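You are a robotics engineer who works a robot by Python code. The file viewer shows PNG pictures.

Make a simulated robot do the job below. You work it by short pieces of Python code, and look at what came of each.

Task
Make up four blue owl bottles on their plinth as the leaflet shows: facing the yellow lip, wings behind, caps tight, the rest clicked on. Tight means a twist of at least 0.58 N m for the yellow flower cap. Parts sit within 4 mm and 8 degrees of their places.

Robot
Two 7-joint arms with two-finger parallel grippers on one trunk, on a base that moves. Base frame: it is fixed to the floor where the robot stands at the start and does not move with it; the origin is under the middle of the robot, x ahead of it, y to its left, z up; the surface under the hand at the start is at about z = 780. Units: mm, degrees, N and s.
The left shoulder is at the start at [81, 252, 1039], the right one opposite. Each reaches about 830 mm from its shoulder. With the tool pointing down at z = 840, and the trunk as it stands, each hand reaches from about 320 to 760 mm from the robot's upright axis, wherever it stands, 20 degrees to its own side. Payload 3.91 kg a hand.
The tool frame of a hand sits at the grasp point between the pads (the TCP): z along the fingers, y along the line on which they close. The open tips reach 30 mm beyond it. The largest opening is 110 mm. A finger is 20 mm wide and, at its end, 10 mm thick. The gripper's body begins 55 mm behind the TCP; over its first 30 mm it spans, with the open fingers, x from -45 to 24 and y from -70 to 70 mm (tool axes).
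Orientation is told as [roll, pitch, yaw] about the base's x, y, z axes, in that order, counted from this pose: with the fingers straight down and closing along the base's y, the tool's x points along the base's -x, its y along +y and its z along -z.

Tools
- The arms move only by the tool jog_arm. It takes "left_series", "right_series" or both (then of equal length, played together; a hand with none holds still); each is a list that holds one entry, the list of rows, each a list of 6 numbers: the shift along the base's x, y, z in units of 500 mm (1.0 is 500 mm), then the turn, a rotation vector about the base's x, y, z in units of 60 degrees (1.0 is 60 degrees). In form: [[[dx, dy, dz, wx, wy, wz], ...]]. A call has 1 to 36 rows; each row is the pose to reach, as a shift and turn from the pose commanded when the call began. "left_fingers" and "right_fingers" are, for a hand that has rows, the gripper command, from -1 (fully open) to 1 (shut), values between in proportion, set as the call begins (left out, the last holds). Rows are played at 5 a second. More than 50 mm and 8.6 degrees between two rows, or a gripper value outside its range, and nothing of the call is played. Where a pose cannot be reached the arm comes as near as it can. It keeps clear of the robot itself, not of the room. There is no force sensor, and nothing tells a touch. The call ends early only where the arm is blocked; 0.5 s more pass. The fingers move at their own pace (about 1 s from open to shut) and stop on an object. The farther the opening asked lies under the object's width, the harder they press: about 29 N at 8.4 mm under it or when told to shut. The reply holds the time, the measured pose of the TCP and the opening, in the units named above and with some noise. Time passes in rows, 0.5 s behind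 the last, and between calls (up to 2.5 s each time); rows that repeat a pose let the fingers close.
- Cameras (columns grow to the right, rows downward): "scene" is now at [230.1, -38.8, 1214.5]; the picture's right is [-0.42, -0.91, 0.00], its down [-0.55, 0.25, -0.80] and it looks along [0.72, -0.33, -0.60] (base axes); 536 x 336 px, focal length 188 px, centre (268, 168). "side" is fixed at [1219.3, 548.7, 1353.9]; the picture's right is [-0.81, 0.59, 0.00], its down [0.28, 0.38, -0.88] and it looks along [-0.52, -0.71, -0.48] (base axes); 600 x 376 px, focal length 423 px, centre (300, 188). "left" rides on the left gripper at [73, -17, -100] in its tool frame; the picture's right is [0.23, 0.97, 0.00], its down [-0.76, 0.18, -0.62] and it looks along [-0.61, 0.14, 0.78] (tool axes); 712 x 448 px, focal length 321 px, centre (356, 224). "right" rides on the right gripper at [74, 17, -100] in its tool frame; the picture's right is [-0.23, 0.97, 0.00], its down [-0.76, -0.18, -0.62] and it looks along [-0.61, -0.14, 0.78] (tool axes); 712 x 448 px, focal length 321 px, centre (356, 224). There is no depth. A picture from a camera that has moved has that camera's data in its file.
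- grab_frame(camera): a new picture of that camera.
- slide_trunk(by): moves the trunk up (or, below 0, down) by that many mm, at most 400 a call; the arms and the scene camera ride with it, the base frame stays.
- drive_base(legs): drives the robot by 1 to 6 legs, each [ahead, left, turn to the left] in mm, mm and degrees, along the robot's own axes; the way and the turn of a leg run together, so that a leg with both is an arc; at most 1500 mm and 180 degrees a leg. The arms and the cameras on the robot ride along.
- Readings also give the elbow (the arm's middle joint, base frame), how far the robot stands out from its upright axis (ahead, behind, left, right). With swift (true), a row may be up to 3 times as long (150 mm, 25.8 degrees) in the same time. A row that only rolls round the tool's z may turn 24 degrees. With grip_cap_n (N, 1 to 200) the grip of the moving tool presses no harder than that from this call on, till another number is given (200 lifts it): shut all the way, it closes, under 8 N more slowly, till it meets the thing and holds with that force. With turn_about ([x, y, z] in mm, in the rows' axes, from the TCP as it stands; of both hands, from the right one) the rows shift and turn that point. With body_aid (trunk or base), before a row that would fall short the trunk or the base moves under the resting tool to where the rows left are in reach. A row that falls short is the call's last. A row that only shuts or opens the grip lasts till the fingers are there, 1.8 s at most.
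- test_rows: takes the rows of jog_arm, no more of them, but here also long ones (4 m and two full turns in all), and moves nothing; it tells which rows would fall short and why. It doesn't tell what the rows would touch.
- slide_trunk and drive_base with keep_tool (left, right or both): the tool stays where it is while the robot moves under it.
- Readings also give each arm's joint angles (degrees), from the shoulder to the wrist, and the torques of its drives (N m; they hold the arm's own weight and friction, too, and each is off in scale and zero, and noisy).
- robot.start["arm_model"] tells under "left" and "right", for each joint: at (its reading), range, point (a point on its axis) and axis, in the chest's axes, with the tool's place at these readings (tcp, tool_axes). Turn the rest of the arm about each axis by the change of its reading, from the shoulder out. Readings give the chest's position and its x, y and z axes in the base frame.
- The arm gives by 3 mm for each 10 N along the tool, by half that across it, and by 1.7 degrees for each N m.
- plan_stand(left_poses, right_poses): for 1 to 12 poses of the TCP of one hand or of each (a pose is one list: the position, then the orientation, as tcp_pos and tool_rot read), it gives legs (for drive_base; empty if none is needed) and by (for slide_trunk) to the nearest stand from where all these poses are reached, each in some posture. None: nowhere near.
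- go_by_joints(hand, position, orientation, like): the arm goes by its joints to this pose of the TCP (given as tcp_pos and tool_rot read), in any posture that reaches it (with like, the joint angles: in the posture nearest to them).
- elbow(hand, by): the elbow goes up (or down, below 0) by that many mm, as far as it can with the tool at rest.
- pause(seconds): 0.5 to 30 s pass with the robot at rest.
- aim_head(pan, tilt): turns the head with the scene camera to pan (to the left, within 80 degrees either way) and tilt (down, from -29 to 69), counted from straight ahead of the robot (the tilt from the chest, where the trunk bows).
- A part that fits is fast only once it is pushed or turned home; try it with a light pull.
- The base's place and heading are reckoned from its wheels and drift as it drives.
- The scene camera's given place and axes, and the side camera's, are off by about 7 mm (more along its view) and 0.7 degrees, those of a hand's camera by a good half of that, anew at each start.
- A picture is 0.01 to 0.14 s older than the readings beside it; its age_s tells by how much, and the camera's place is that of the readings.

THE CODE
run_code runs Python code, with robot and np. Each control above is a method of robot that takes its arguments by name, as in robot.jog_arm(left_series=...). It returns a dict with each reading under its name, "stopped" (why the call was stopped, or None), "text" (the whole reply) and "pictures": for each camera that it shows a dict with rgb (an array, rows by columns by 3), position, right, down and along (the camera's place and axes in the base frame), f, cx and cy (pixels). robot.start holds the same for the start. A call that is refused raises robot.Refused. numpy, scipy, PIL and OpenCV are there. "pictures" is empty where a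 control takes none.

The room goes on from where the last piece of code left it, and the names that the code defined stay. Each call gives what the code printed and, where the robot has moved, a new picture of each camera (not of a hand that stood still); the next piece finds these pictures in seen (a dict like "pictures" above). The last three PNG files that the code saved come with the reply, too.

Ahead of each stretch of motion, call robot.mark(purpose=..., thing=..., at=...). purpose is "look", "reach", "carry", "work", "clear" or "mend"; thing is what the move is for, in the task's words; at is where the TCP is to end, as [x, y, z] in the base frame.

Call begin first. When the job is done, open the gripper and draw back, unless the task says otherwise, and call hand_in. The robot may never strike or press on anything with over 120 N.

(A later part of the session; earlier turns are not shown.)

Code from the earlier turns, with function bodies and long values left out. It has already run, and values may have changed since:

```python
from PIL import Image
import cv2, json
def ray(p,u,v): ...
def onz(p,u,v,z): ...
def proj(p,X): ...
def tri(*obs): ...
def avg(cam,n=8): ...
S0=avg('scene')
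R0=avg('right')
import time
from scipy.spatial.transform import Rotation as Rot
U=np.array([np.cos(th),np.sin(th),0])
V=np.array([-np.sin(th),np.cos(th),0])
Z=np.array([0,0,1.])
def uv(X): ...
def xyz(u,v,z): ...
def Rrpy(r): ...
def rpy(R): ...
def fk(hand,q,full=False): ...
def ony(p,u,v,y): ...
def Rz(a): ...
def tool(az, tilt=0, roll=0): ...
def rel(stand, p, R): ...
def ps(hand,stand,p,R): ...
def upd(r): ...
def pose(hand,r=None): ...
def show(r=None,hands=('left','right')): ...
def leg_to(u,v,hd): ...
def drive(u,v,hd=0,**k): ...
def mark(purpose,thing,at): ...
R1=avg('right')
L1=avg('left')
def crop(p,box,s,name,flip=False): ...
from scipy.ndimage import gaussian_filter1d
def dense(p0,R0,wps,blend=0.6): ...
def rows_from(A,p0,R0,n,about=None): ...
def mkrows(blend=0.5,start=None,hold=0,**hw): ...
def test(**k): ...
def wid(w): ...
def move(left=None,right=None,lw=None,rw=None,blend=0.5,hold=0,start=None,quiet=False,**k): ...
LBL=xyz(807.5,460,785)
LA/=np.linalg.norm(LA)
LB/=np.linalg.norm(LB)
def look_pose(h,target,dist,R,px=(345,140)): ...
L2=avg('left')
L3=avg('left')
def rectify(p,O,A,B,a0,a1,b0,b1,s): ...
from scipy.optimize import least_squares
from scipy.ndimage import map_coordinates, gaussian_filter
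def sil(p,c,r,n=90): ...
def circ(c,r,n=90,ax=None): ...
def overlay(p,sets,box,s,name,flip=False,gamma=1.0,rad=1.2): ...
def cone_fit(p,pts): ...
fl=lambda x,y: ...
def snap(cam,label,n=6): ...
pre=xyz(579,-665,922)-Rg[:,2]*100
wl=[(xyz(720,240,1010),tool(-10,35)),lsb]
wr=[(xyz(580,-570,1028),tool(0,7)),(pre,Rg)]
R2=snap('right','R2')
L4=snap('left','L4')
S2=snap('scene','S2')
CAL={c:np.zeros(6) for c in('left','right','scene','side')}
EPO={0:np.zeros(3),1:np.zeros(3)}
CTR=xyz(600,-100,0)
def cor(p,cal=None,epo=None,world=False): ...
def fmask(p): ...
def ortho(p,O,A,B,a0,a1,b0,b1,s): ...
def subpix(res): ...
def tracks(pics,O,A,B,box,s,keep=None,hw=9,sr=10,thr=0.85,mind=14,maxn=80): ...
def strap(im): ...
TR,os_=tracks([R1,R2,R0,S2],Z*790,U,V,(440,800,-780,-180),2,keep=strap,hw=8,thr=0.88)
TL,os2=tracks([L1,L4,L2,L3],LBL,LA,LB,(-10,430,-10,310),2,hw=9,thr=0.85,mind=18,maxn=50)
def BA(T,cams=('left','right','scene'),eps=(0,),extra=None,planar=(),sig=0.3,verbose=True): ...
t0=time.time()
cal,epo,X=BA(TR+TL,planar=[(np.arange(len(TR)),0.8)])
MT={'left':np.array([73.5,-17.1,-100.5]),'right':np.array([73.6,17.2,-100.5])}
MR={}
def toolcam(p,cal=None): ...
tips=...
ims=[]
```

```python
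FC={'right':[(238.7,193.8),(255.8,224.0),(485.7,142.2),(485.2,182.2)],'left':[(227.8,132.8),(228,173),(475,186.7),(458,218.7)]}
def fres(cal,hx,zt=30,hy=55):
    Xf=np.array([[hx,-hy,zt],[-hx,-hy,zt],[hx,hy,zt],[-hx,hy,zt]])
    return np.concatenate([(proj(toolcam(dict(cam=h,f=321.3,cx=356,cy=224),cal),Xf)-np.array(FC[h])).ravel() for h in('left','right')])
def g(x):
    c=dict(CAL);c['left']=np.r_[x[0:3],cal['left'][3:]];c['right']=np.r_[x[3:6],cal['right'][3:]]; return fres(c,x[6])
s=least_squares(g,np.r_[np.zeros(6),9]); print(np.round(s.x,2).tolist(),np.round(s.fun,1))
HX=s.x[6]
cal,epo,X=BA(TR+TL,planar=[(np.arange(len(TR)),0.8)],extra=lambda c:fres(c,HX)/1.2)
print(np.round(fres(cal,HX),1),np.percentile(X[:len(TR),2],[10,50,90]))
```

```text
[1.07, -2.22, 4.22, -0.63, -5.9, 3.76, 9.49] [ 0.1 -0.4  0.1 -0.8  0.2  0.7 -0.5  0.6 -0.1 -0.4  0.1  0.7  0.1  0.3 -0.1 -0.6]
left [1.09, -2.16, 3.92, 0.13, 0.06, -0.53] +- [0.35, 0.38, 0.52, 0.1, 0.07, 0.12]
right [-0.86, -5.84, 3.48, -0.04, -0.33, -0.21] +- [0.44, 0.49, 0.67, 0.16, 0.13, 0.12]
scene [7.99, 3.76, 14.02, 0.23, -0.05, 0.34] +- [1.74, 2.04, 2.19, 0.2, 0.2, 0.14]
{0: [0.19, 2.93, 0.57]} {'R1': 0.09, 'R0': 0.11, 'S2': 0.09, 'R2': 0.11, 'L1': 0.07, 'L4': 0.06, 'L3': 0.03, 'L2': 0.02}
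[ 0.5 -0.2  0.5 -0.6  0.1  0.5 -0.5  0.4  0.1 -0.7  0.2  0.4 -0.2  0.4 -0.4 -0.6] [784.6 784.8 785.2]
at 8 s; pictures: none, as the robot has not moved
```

```python
CAL.update(cal);EPO.update(epo)
def edges(p,q,nrm,k,sign=0,chan=None,minG=2.0):
    if '_g' not in p: p['_g']=gaussian_filter(np.asarray(p['rgb'],float),(0.6,0.6,0))
    t=np.arange(-k,k+.01,0.25); S=q[:,None,:]+t[None,:,None]*nrm[:,None,:]
    prof=np.stack([map_coordinates(p['_g'][...,c],[S[...,1]-.5,S[...,0]-.5],order=1,mode='nearest') for c in range(3)],-1)
    G=np.gradient(prof,axis=1)*4
    if chan is None: m=np.linalg.norm(G,axis=2)
    else: m=G@np.array(chan,float); m=m*sign if sign else np.abs(m)
    m=gaussian_filter1d(m,1.5,axis=1)
    i=np.argmax(m*(1-0.3*(t/k)**2),1); ok=(i>0)&(i<len(t)-1)&(m[np.arange(len(q)),i]>minG)
    i=np.clip(i,1,len(t)-2); a,b,c=[m[np.arange(len(q)),i+j] for j in(-1,0,1)]
    off=t[i]+0.25*np.clip(0.5*(a-c)/(a-2*b+c-1e-9),-1,1)
    H,W=p['rgb'].shape[:2]; ok&=(q[:,0]>k+1)&(q[:,0]<W-k-1)&(q[:,1]>k+1)&(q[:,1]<H-k-1)
    return off,ok,b
def normals(q):
    d=np.roll(q,-1,0)-np.roll(q,1,0); n=np.stack([d[:,1],-d[:,0]],1); n/=np.linalg.norm(n,axis=1)[:,None]+1e-9
    return n if ((q-q.mean(0))*n).sum()>0 else -n
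def inmask(m,q):
    H,W=m.shape; return m[np.clip(q[:,1].astype(int),0,H-1),np.clip(q[:,0].astype(int),0,W-1)]>0
def edgefit(model,x0,ks=(6,4,2.5,2),prior=None,verbose=True,scale=0.5):
    # model(x) -> list of (pic, closed 3D contour, keep mask or None, dict for edges)
    x=np.array(x0,float)
    for k in ks:
        data=[]
        for p,X,keep,kw in model(x):
            q=proj(p,X);n=normals(q);off,ok,_=edges(p,q,n,k,**kw)
            if keep is not None: ok&=keep
            data.append((ok,(q+off[:,None]*n)[ok],n[ok]))
        def f(x):
            r=[((proj(m[0],m[1])[ok]-e)*n).sum(1) for m,(ok,e,n) in zip(model(x),data)]
            return np.concatenate(r+([prior(x)] if prior else []))
        s=least_squares(f,x,loss='cauchy',f_scale=max(scale,k/5)); x=s.x
    if verbose: print('fit n',len(s.fun),'med',round(float(np.median(np.abs(s.fun))),2),'inl',round(float((np.abs(s.fun)<0.7).mean()),2))
    edgefit.pts=[d[1] for d in data]
    return x
def outside(p,X,c,r,m=1.0):
    D=X-p['position'];D/=np.linalg.norm(D,axis=1)[:,None]; w=c-p['position']
    return np.linalg.norm(np.cross(D,w),axis=1)>r+m
W=lambda p:cor(p,world=True)
cams=[W(R1),W(R2),W(R0),W(S2)]
def mD(x):
    b=xyz(x[0],x[1],x[2]);h=xyz(x[0],x[1],x[4]);out=[]
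    for p in cams:
        Xb=sil(p,b,x[3]);Xh=sil(p,h,x[5]);m=fmask(p)
        out.append((p,Xb,outside(p,Xb,h,x[5],2)&(Xb[:,2]>800)&inmask(m,proj(p,Xb)),{}))
        out.append((p,Xh,outside(p,Xh,b,x[3],2)&outside(p,Xh,h+Z*42,24)&inmask(m,proj(p,Xh)),{}))
    return out
x=edgefit(mD,[580,-665,838,56,917,37],ks=(8,6,4,2.5,2)); print(x)
ims=[overlay(p,[sil(p,xyz(*x[:3]),x[3]),sil(p,xyz(x[0],x[1],x[4]),x[5]),circ(xyz(x[0],x[1],968),16),circ(xyz(x[0],x[1],784),30)],b,4,None) for p,b in((cams[0],(30,0,260,220)),(cams[1],(250,0,440,220)))]
Image.fromarray(np.hstack(ims)).save('a.png')
```

```text
fit n 295 med 0.29 inl 0.8
[ 576.8 -670.1  834.5   55.8  908.    39.3]
at 8 s; pictures: a.png
```

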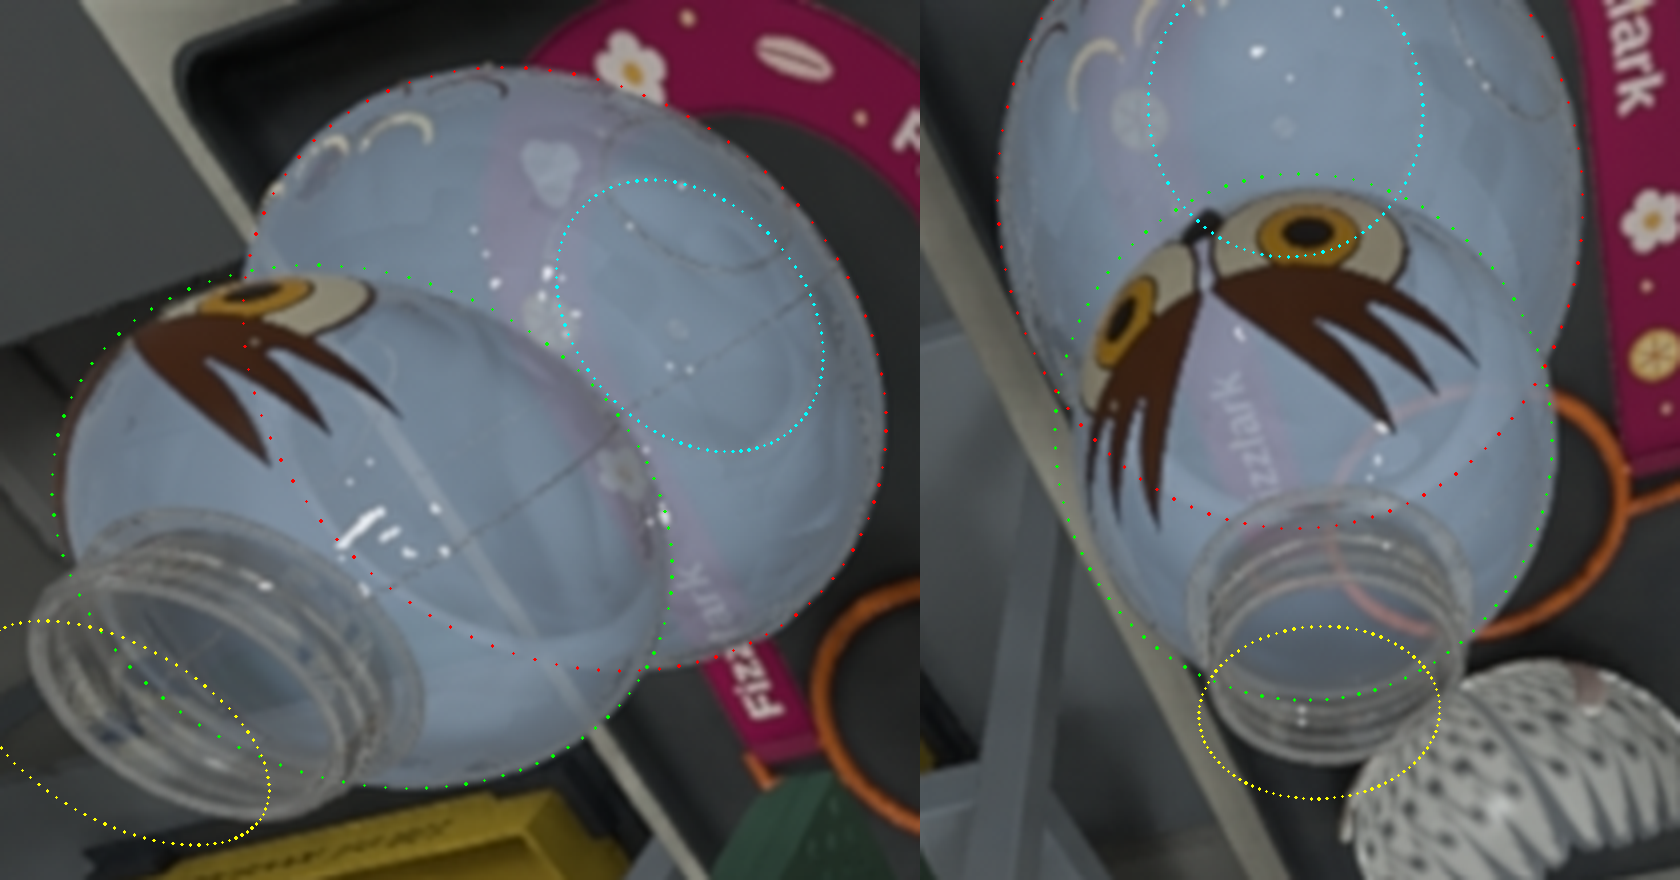

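```python
h2=[(250+(a-920)/4,b/4) for a,b in [(1075,440),(1088,520),(1132,600),(1200,675),(1490,610),(1535,530),(1555,440),(1540,360),(1490,280),(1410,220),(1310,190),(1130,280),(1090,360)]]
h1=[(30+a/4,b/4) for a,b in [(65,490),(80,420),(130,335),(200,285),(300,273),(400,282),(520,335),(600,405),(660,510),(670,600),(640,680),(560,755),(430,785),(340,780),(72,560)]]
def raydist(p,pts,c,sc=np.ones(3)):
    D=np.array([ray(p,*q)[1] for q in pts])*sc; D/=np.linalg.norm(D,axis=1)[:,None]; return np.linalg.norm(np.cross(D,(c-p['position'])*sc),axis=1)
f=lambda x:np.r_[raydist(cams[0],h1,xyz(*x[:3]),np.array([1,1,x[4]])),raydist(cams[1],h2,xyz(*x[:3]),np.array([1,1,x[4]]))]-x[3]
s=least_squares(f,[577,-670,912,37,1]);print(np.round(s.x,2).tolist(),np.round(s.fun,1))
n1=[(30+a/4,b/4) for a,b in [(30,630),(50,590),(100,565),(330,805),(270,818),(150,780),(70,700)]]
n2=[(250+(a-920)/4,b/4) for a,b in [(1205,680),(1240,735),(1330,765),(1430,735),(1462,680)]]
f=lambda x:np.array([np.linalg.norm(onz(p,*q,x[2])-xyz(*x[:3])) for p,P_ in((cams[0],n1),(cams[1],n2)) for q in P_])-x[3]
s2=least_squares(f,[577,-670,960,17]);print(np.round(s2.x,2).tolist(),np.round(s2.fun,1))
HC=xyz(*s.x[:3])
def onsphere(p,u,v,c,r):
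    o,d=ray(p,u,v); b=d@(c-o); return o+d*(b-np.sqrt(max(0,b*b-((c-o)@(c-o)-r*r))))
def azel(X,c): w=uv(X-c); return round(float(np.degrees(np.arctan2(w[1],w[0]))%360),1),round(float(w[2]),1)
for n,q in dict(eyeA=(1308,232),eyeB=(1122,320),gap=(1207,285),tipA=(1395,433),tipB=(1158,525),tipA3=(1478,366),tipA2=(1438,394),tipB2=(1119,520)).items():
    print(n,azel(onsphere(cams[1],250+(q[0]-920)/4,q[1]/4,HC,s.x[3]),HC))
for n,q in dict(eyeA=(252,295),tipA=(272,466),tipA3=(402,417),seam=(520,500)).items():
    print(n,azel(onsphere(cams[0],30+q[0]/4,q[1]/4,HC,s.x[3]),HC))
print('tipA',uv(tri((cams[0],30+272/4,466/4),(cams[1],250+475/4,433/4))[0]),tri((cams[0],30+272/4,466/4),(cams[1],250+475/4,433/4))[1])
```

```text
[576.95, -668.67, 909.83, 37.99, 1.0] [-0.  -0.2  0.7  1.6  0.6  0.6  0.1 -0.2  0.1  0.7  0.6  0.8 -0.1  0.2  0.4 -0.4 -0.6 -1.   1.  -1.  -0.9  0.1 -0.1 -0.8 -1.1 -0.2 -0.3 -0.7]
[577.86, -667.43, 957.91, 18.6] [ 0.6  0.2  0.3 -0.4 -0.3 -0.1 -1.2 -0.1  0.3  0.9  0.7 -0.9]
eyeA (167.3, 4.0)
eyeB (212.3, 4.5)
gap (189.6, 9.7)
tipA (143.2, 28.6)
tipB (233.9, 28.7)
tipA3 (125.8, 17.3)
tipA2 (134.2, 23.3)
tipB2 (243.5, 23.5)
eyeA (169.0, 4.3)
tipA (144.4, 28.6)
tipA3 (127.1, 17.7)
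seam (100.1, 15.7)
tipA [ 556.5 -653.6  939. ] [0.0, 0.0]
at 8 s; pictures: none, as the robot has not moved
```

```python
def topview(p,z,box,s,gamma=0.7):
    # picture with u up and v to the left
    u0,u1,v0,v1=box
    im,m=ortho(p,xyz(u1,v1,z),-V,-U,0,v1-v0,0,u1-u0,s)
    return (255*(im/255.)**gamma).astype(np.uint8)
box=(570,770,-120,520)
Image.fromarray(np.vstack([topview(W(p),786,box,2.6) for p in (L1,L4,S2)])).save('a.png')
crop(L1,(250,0,640,160),4,'b.png')
```

```text
at 8 s; pictures: a.png, b.png
```

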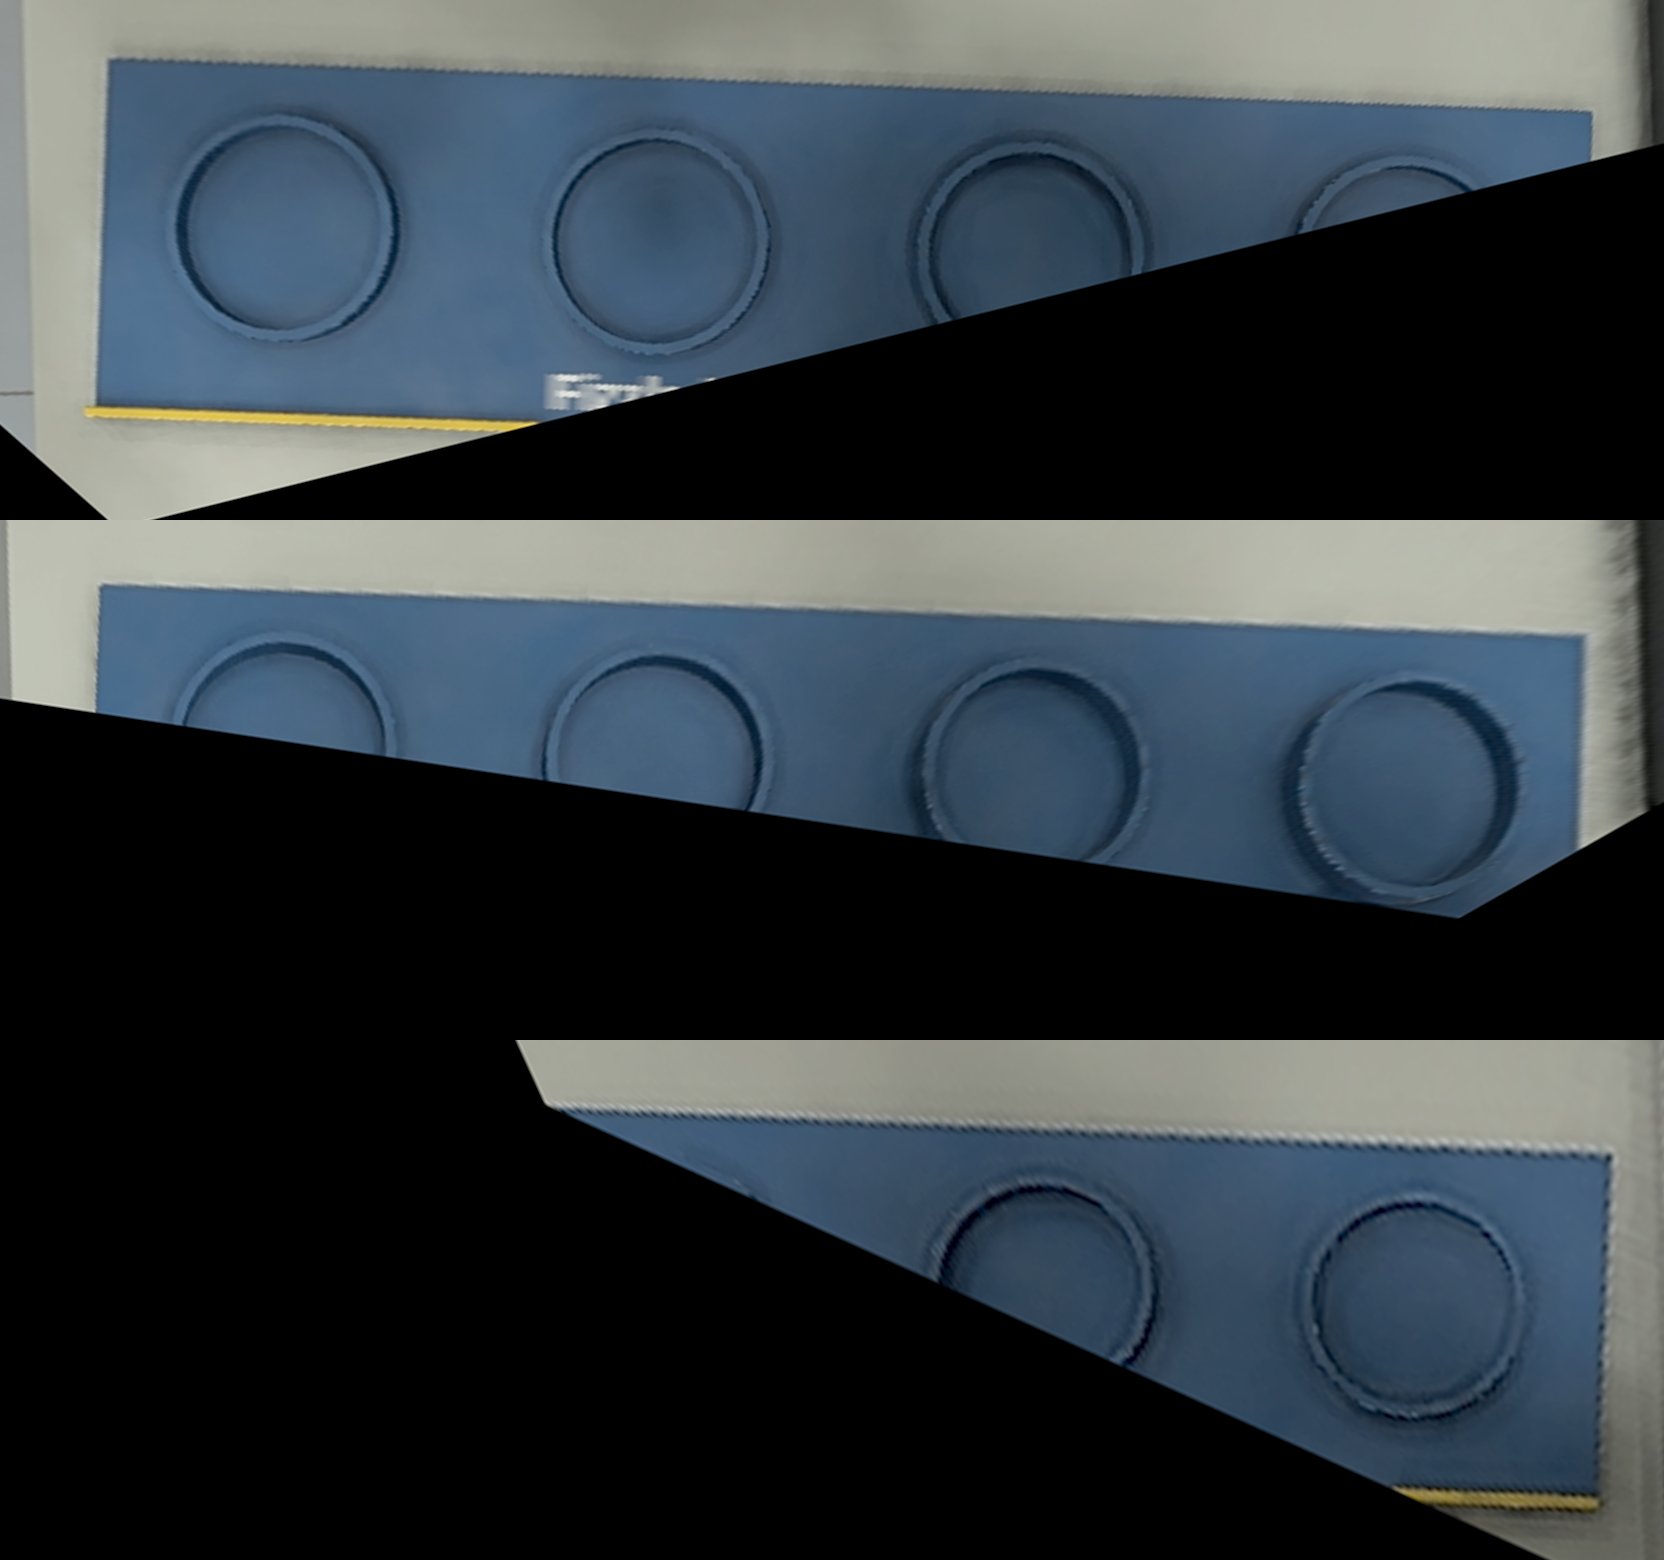

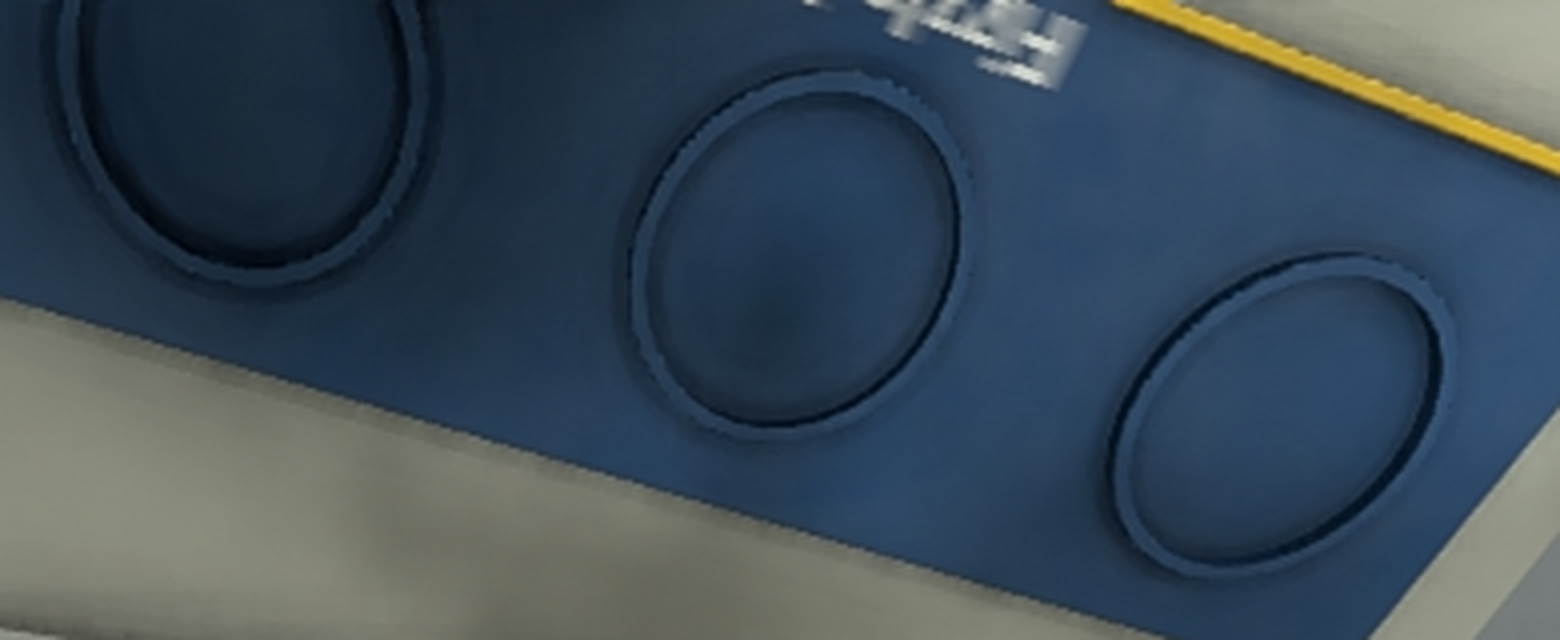

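```python
cS=W(S2);cR=W(R2);cS0=W(S0)
def mB(x):
    out=[]
    for p in (cS,cR):
        b=xyz(x[0],x[1],834.5);h=xyz(x[0],x[1],910);m=fmask(p)
        Xb=sil(p,b,55.8);Xh=sil(p,h,38)
        out.append((p,Xb,outside(p,Xb,h,38,2)&(Xb[:,2]>808)&inmask(m,proj(p,Xb)),{}))
        if p is cS: out.append((p,Xh,outside(p,Xh,b,56,2)&outside(p,Xh,h+Z*42,24),{}))
    return out
BP={}
for n,x0 in dict(A=(985,-352),B=(985,-497),C=(985,-642)).items():
    BP[n]=edgefit(mB,x0,ks=(5,4,3,2)); print(n,BP[n])
def botpts(p,x):
    return [sil(p,xyz(x[0],x[1],834.5),55.8,60),sil(p,xyz(x[0],x[1],910),38,50),circ(xyz(x[0],x[1],958),18,30),circ(xyz(x[0],x[1],784),36,50)]
overlay(cR,[np.vstack([botpts(cR,x)[i] for x in BP.values()]) for i in range(4)],(375,215,545,315),9,'a.png',True,rad=1.3)
overlay(cS,[np.vstack([botpts(cS,x)[i] for x in BP.values()]) for i in range(4)],(255,100,370,180),13,'b.png',rad=1.3)
```

```text
fit n 96 med 0.24 inl 0.79
A [ 981.8 -353. ]
fit n 95 med 0.23 inl 0.83
B [ 985.2 -495.9]
fit n 108 med 0.24 inl 0.84
C [ 988.6 -638.7]
at 8 s; pictures: a.png, b.png
```

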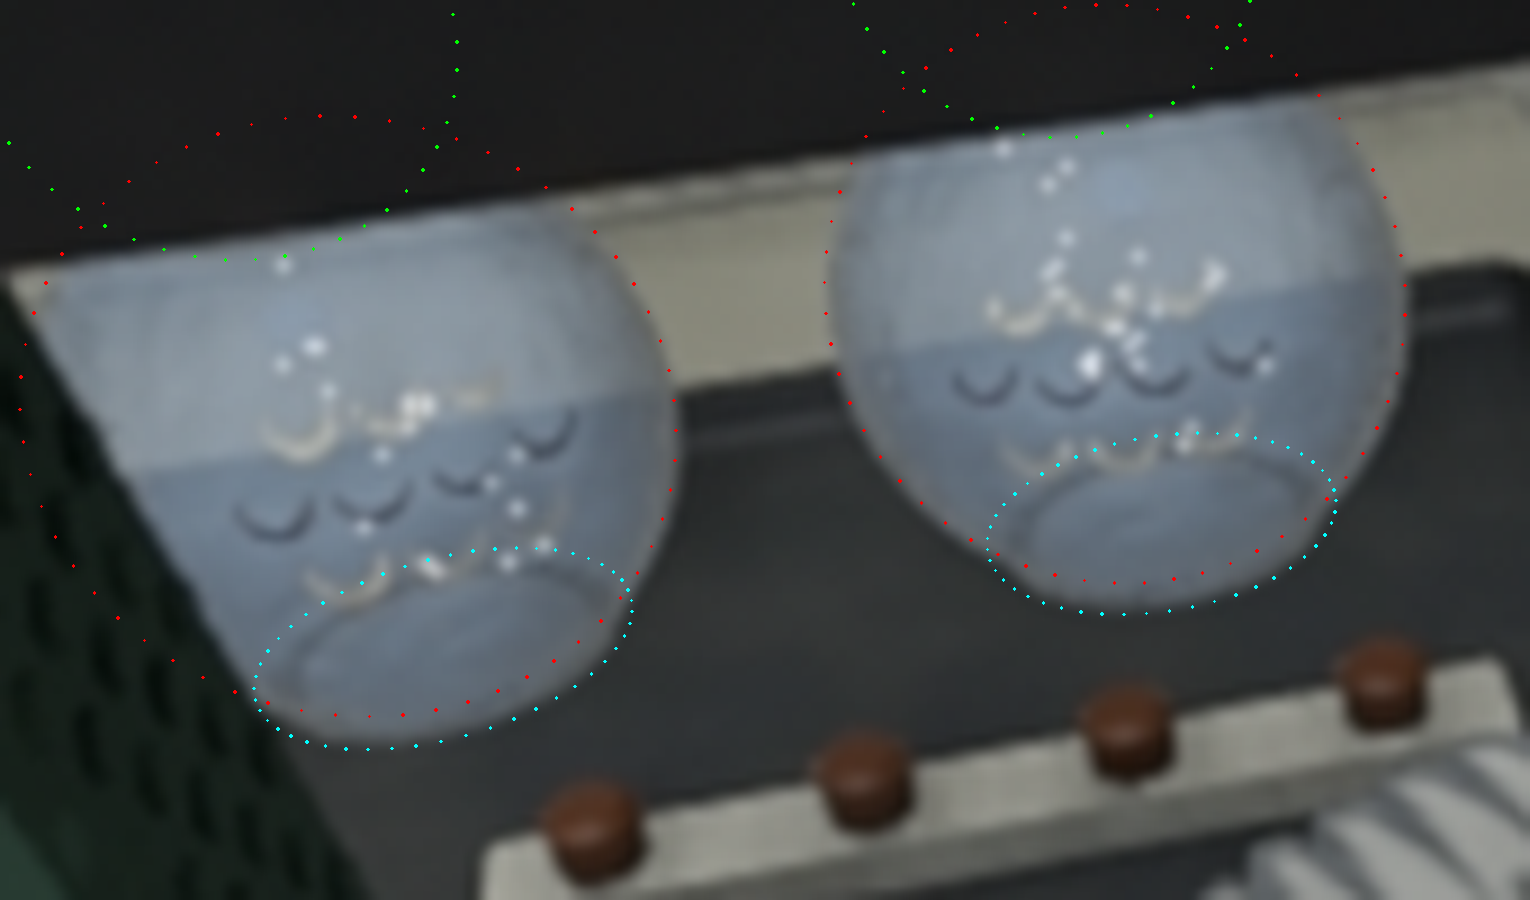

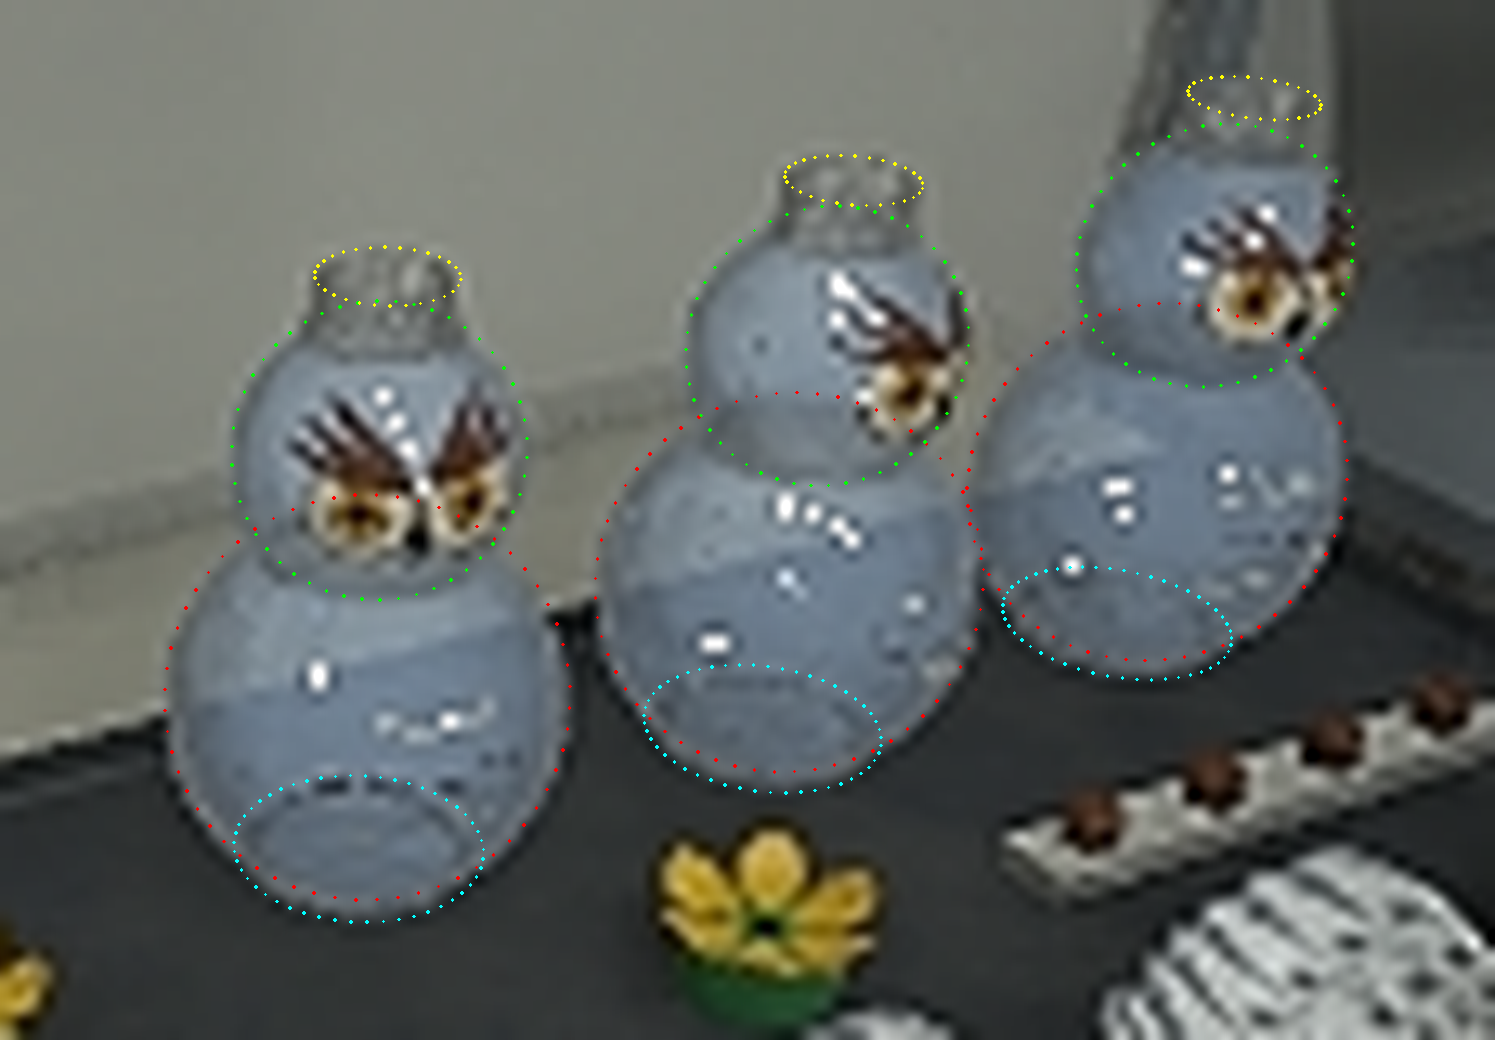

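```python
def cpose(h,p):
    # tool pose from the hand camera's given pose (steadier than the TCP reading)
    Rc=np.stack([p['right'],p['down'],p['along']],1); u_,s_,vt=np.linalg.svd(Rc); R=(u_@vt)@MR[h].T
    return np.array(p['position'])-R@MT[h],R
def here(h): return cpose(h,robot.grab_frame(camera=h)['pictures'][h])
MLOG={'left':[],'right':[]}
def logm():
    for h in('left','right'):
        a,Ra=pose(h); b,Rb=here(h); MLOG[h].append(np.r_[Rb.T@(a-b),np.degrees(Rot.from_matrix(Rb.T@Ra).as_rotvec())])
_move=move
def move(left=None,right=None,start=None,**k):
    st={h:here(h) for h,w in(('left',left),('right',right)) if w is not None}; st.update(start or {})
    r=_move(left=left,right=right,start=st,**k); logm(); return r
def grip(h,w,**k):
    r=upd(robot.jog_arm(**{h+'_series':[[[0,0,0,0,0,0]]],h+'_fingers':wid(w)},**k)); show(r,[h]); logm(); return r
HC=xyz(577,-668.7,910); Rg=tool(9.5,15); g=HC-Rg[:,2]*12
mark('reach','blue owl bottle',g)
r=move(right=[(HC-Rg[:,2]*70,Rg),(g,Rg,25)],rw=96)
R3=snap('right','R3')
print(uv(cpose('right',R3)[0]),uv(g))
overlay(W(R3),botpts(W(R3),(577,-668.7)),(130,0,600,340),3,'a.png',True)
```

```text
t 9.8 stopped None base [226.2, -87.0, -15.9] chest [292.2, -104.7, 1048.3]
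  right uvz [ 575.5 -671.6  921.5] rot [0.4, -15.4, -6.6] w 96.0 q [90.0, 117.0, -61.1, 100.1, 110.5, -71.8, -24.0] tq [-0.2, 9.11, 7.14, -1.75, 0.09, -0.16, 0.13]
[ 575.4 -670.7  920.4] [ 573.9 -669.2  921.6]
at 10 s; pictures: scene, right, side, a.png
```

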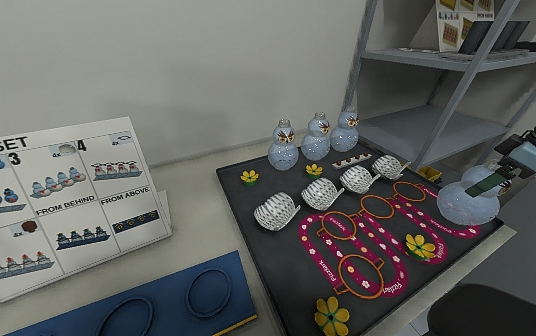

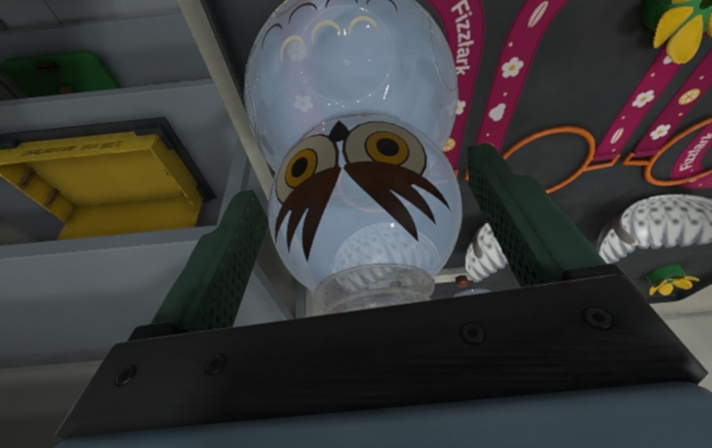

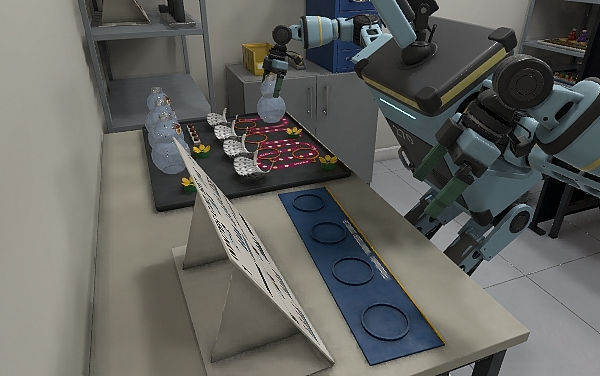

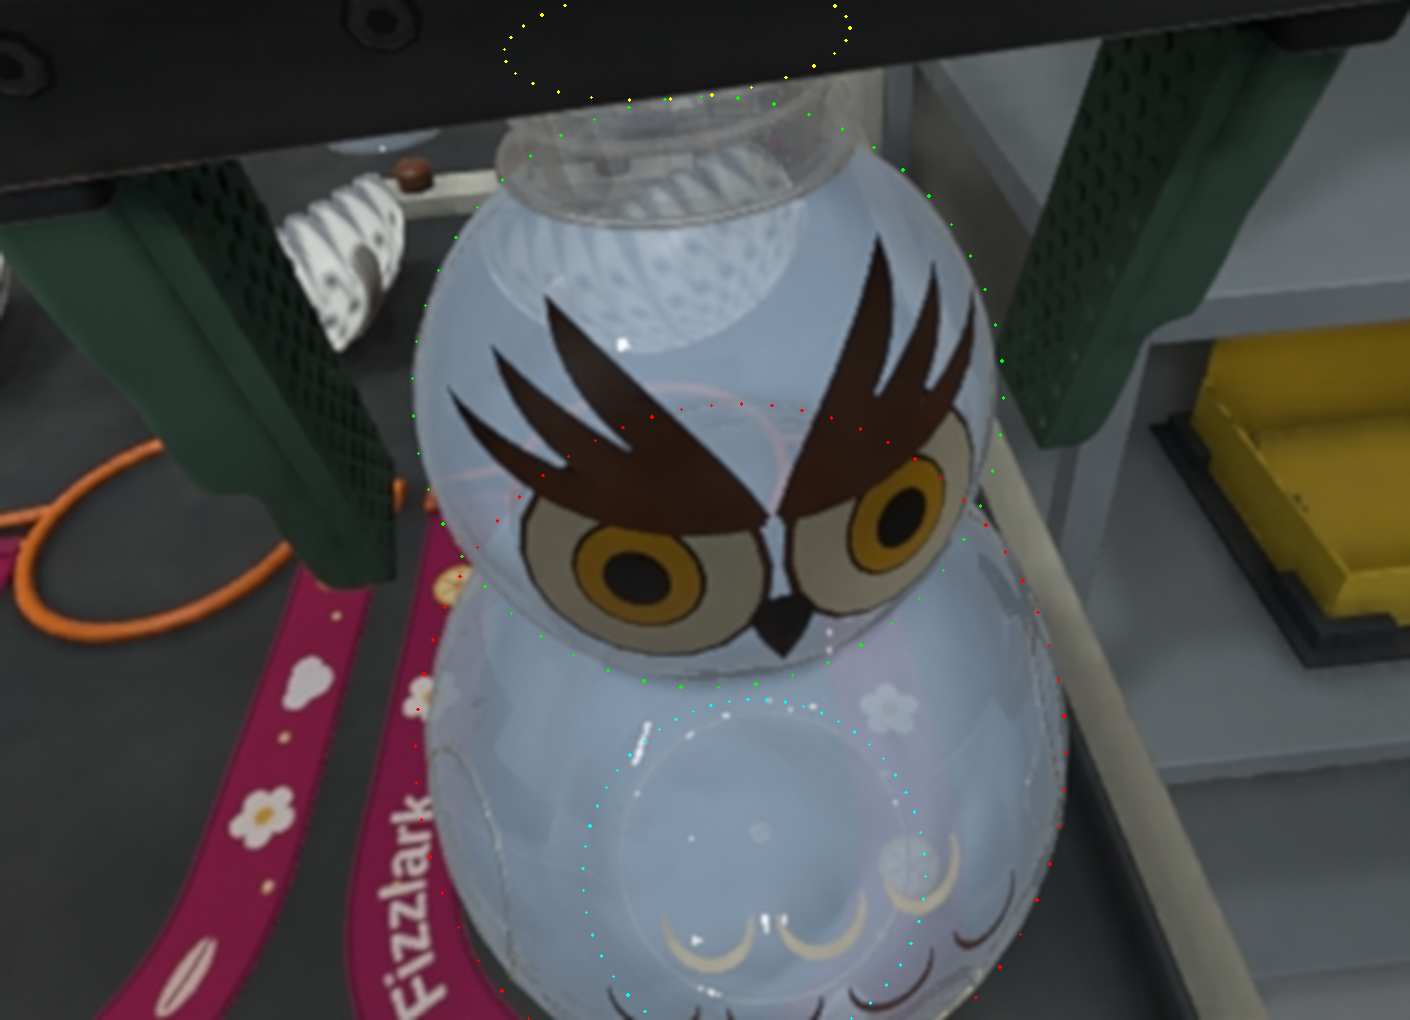

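```python
def shift(h,d,w=None,n=1,**k):
    if w is not None: k[h+'_fingers']=wid(w)
    r=upd(robot.jog_arm(**{h+'_series':[[[float(a)*(i+1)/n/500 for a in d]+[0,0,0] for i in range(n)]]},**k)); show(r,[h]); logm(); return r
r=grip('right',0)
R4=snap('right','R4'); p,R=cpose('right',R4); print(uv(p))
overlay(W(R4),botpts(W(R4),(577,-668.7)),(130,0,600,340),3,'a.png',True)
```

```text
t 11.0 stopped None base [226.2, -87.1, -15.9] chest [292.2, -104.7, 1048.3]
  right uvz [ 575.7 -671.7  921.9] rot [0.3, -15.4, -6.6] w 70.7 q [90.0, 117.0, -61.0, 100.1, 110.5, -71.8, -24.0] tq [0.3, 9.54, 6.83, -1.39, 0.2, 0.01, 0.07]
[ 575.4 -670.7  920.8]
at 11 s; pictures: scene, right, side, a.png
```

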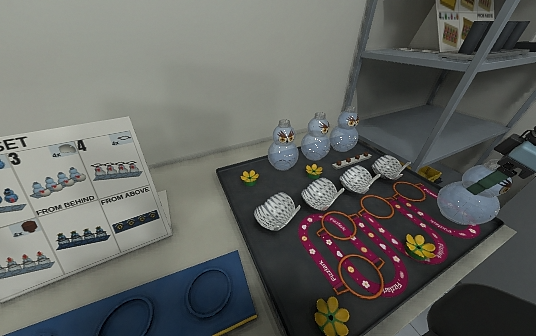

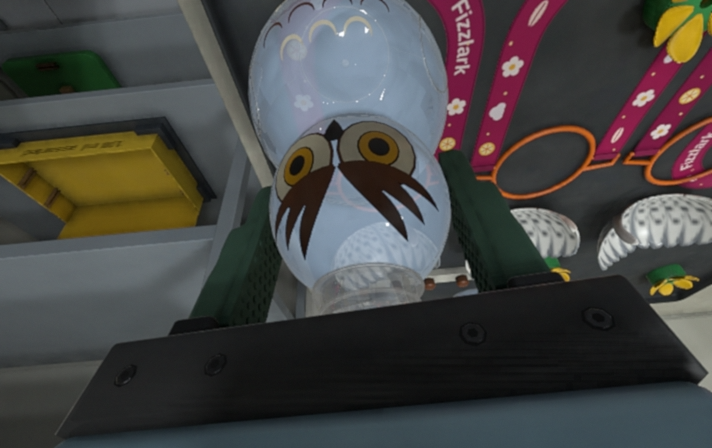

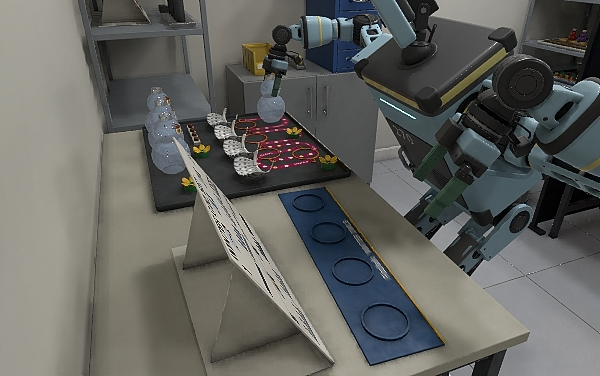

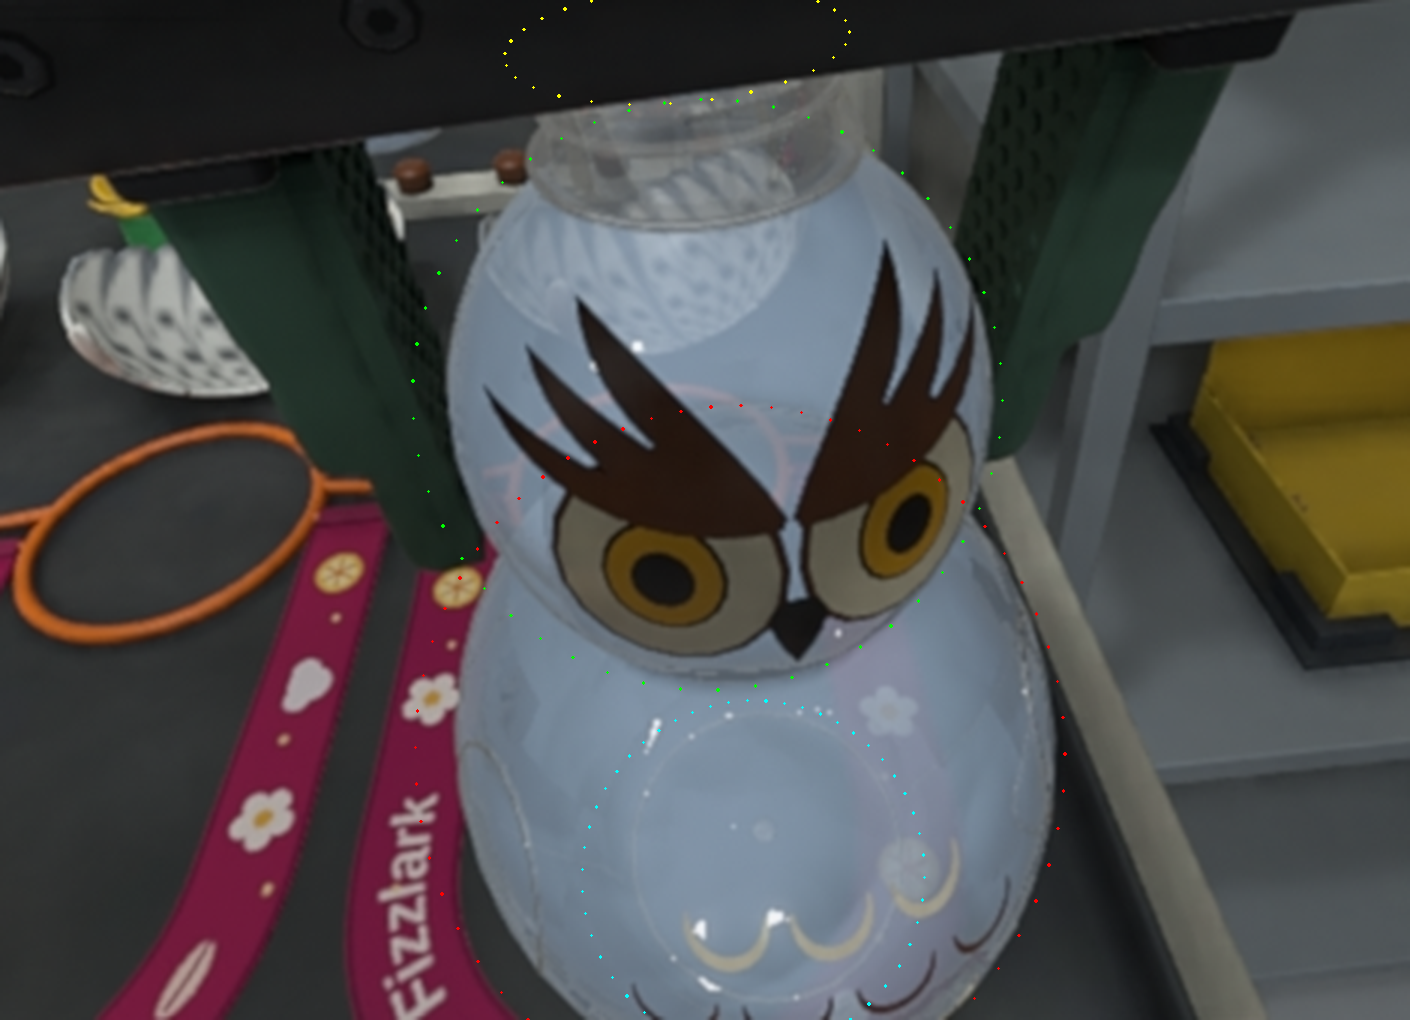

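```python
def eyes_az(p,pa,pb,HC,r=38):
    a=azel(onsphere(p,*pa,HC,r),HC);b=azel(onsphere(p,*pb,HC,r),HC); return (a[0]+b[0])/2,a,b
f3=lambda x,y:(600-x/3,340-y/3)
HC=xyz(577,-669,910)
print(eyes_az(W(R3),f3(637,577),f3(902,517),HC,37.5),eyes_az(W(R3),f3(549,296),f3(879,233),HC,37.5))
PH=-2.05
RING={1:np.array([682.4,411.7]),2:np.array([677.3,267.0]),3:np.array([672.1,122.4]),4:np.array([666.9,-22.3])}
p,R=here('right')
hc_t=R.T@(HC-p); print('head centre in tool',hc_t); hc_t[1]=0
up_t=R.T@Z
Rp=Rz(180+PH-189.3)@R
def at_bottle(ring,dz,Rp): return xyz(*ring,910-1+dz)-Rp@hc_t
wps=[(p+Z*70+V*30,R),(xyz(590,-330,995),Rz(-6)@R),(at_bottle(RING[4],50,Rp)-V*40,Rp),(at_bottle(RING[4],16,Rp),Rp,20)]
test(right=wps)
mark('carry','blue owl bottle',wps[-1][0])
r=move(right=wps,blend=0.7)
R5=snap('right','R5');S5=snap('scene','S5');L5=snap('left','L5')
print(uv(cpose('right',R5)[0]),uv(wps[-1][0]))
```

```text
(188.75, (166.5, 5.4), (211.0, 6.2)) (188.60000000000002, (140.9, 28.7), (236.3, 29.5))
head centre in tool [ 1.1  1.4 11. ]
20 rows: every row is in reach
t 16.4 stopped None base [226.2, -87.1, -15.9] chest [292.3, -104.7, 1048.3]
  right uvz [663.2 -23.5 935.3] rot [0.0, -15.3, -17.5] w 70.7 q [133.4, 14.8, -83.9, 116.7, 87.2, -97.0, 103.2] tq [14.12, 0.08, 6.66, -0.32, -0.32, -0.33, 0.07]
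[662.4 -21.8 936.9] [665.  -22.3 935.9]
at 16 s; pictures: scene, right, side
```

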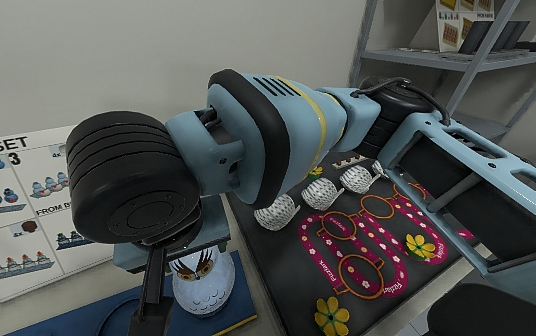

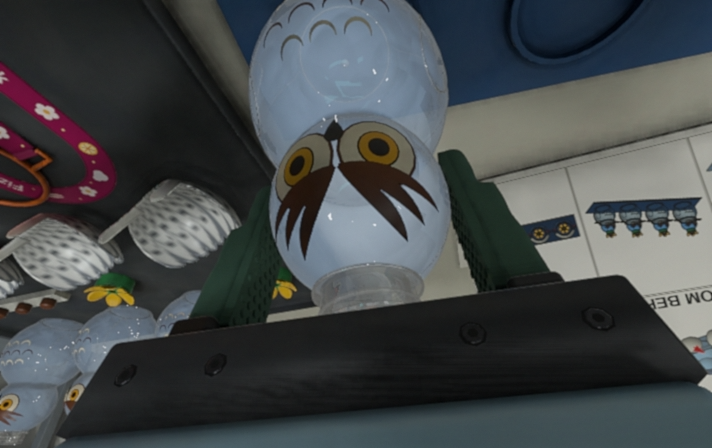

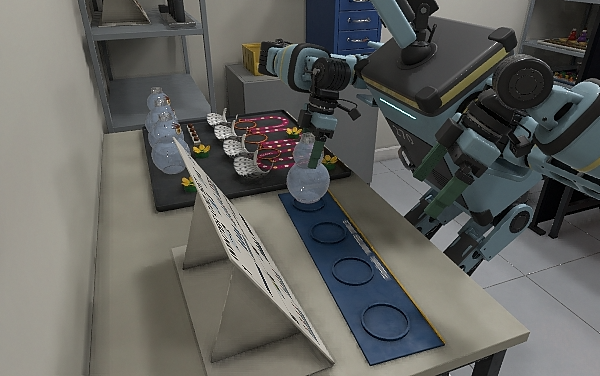

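```python
p,R=cpose('right',R5); hc=p+R@hc_t; ft=hc-R@up_t*126; print('head',uv(hc),'foot',uv(ft))
rings=np.vstack([circ(xyz(*RING[i],786.5),41.5,70) for i in RING])
def heldpts(c): return [sil(c,hc-R@up_t*75.5,55.8,60),circ(ft,36,50)]
a=overlay(W(R5),[rings]+heldpts(W(R5)),(230,0,712,140),3.3,None,gamma=0.6)
b=overlay(W(L5),[rings]+heldpts(W(L5)),(0,0,230,120),7,None,gamma=0.6)
a.save('a.png');b.save('b.png')
overlay(W(S5),[rings]+heldpts(W(S5)),(90,230,270,336),8,'c.png',gamma=0.6)
print(np.round(np.array(MLOG['right']),1))
```

```text
head [664.3 -21.8 926.1] foot [664.3 -22.1 800.1]
[[-0.2 -0.9 -1.  -0.1 -0.1  0.1]
 [-0.4 -1.  -1.  -0.  -0.1  0.1]
 [-0.4 -1.7  1.8  0.1  0.  -0.1]]
at 16 s; pictures: a.png, b.png, c.png
```

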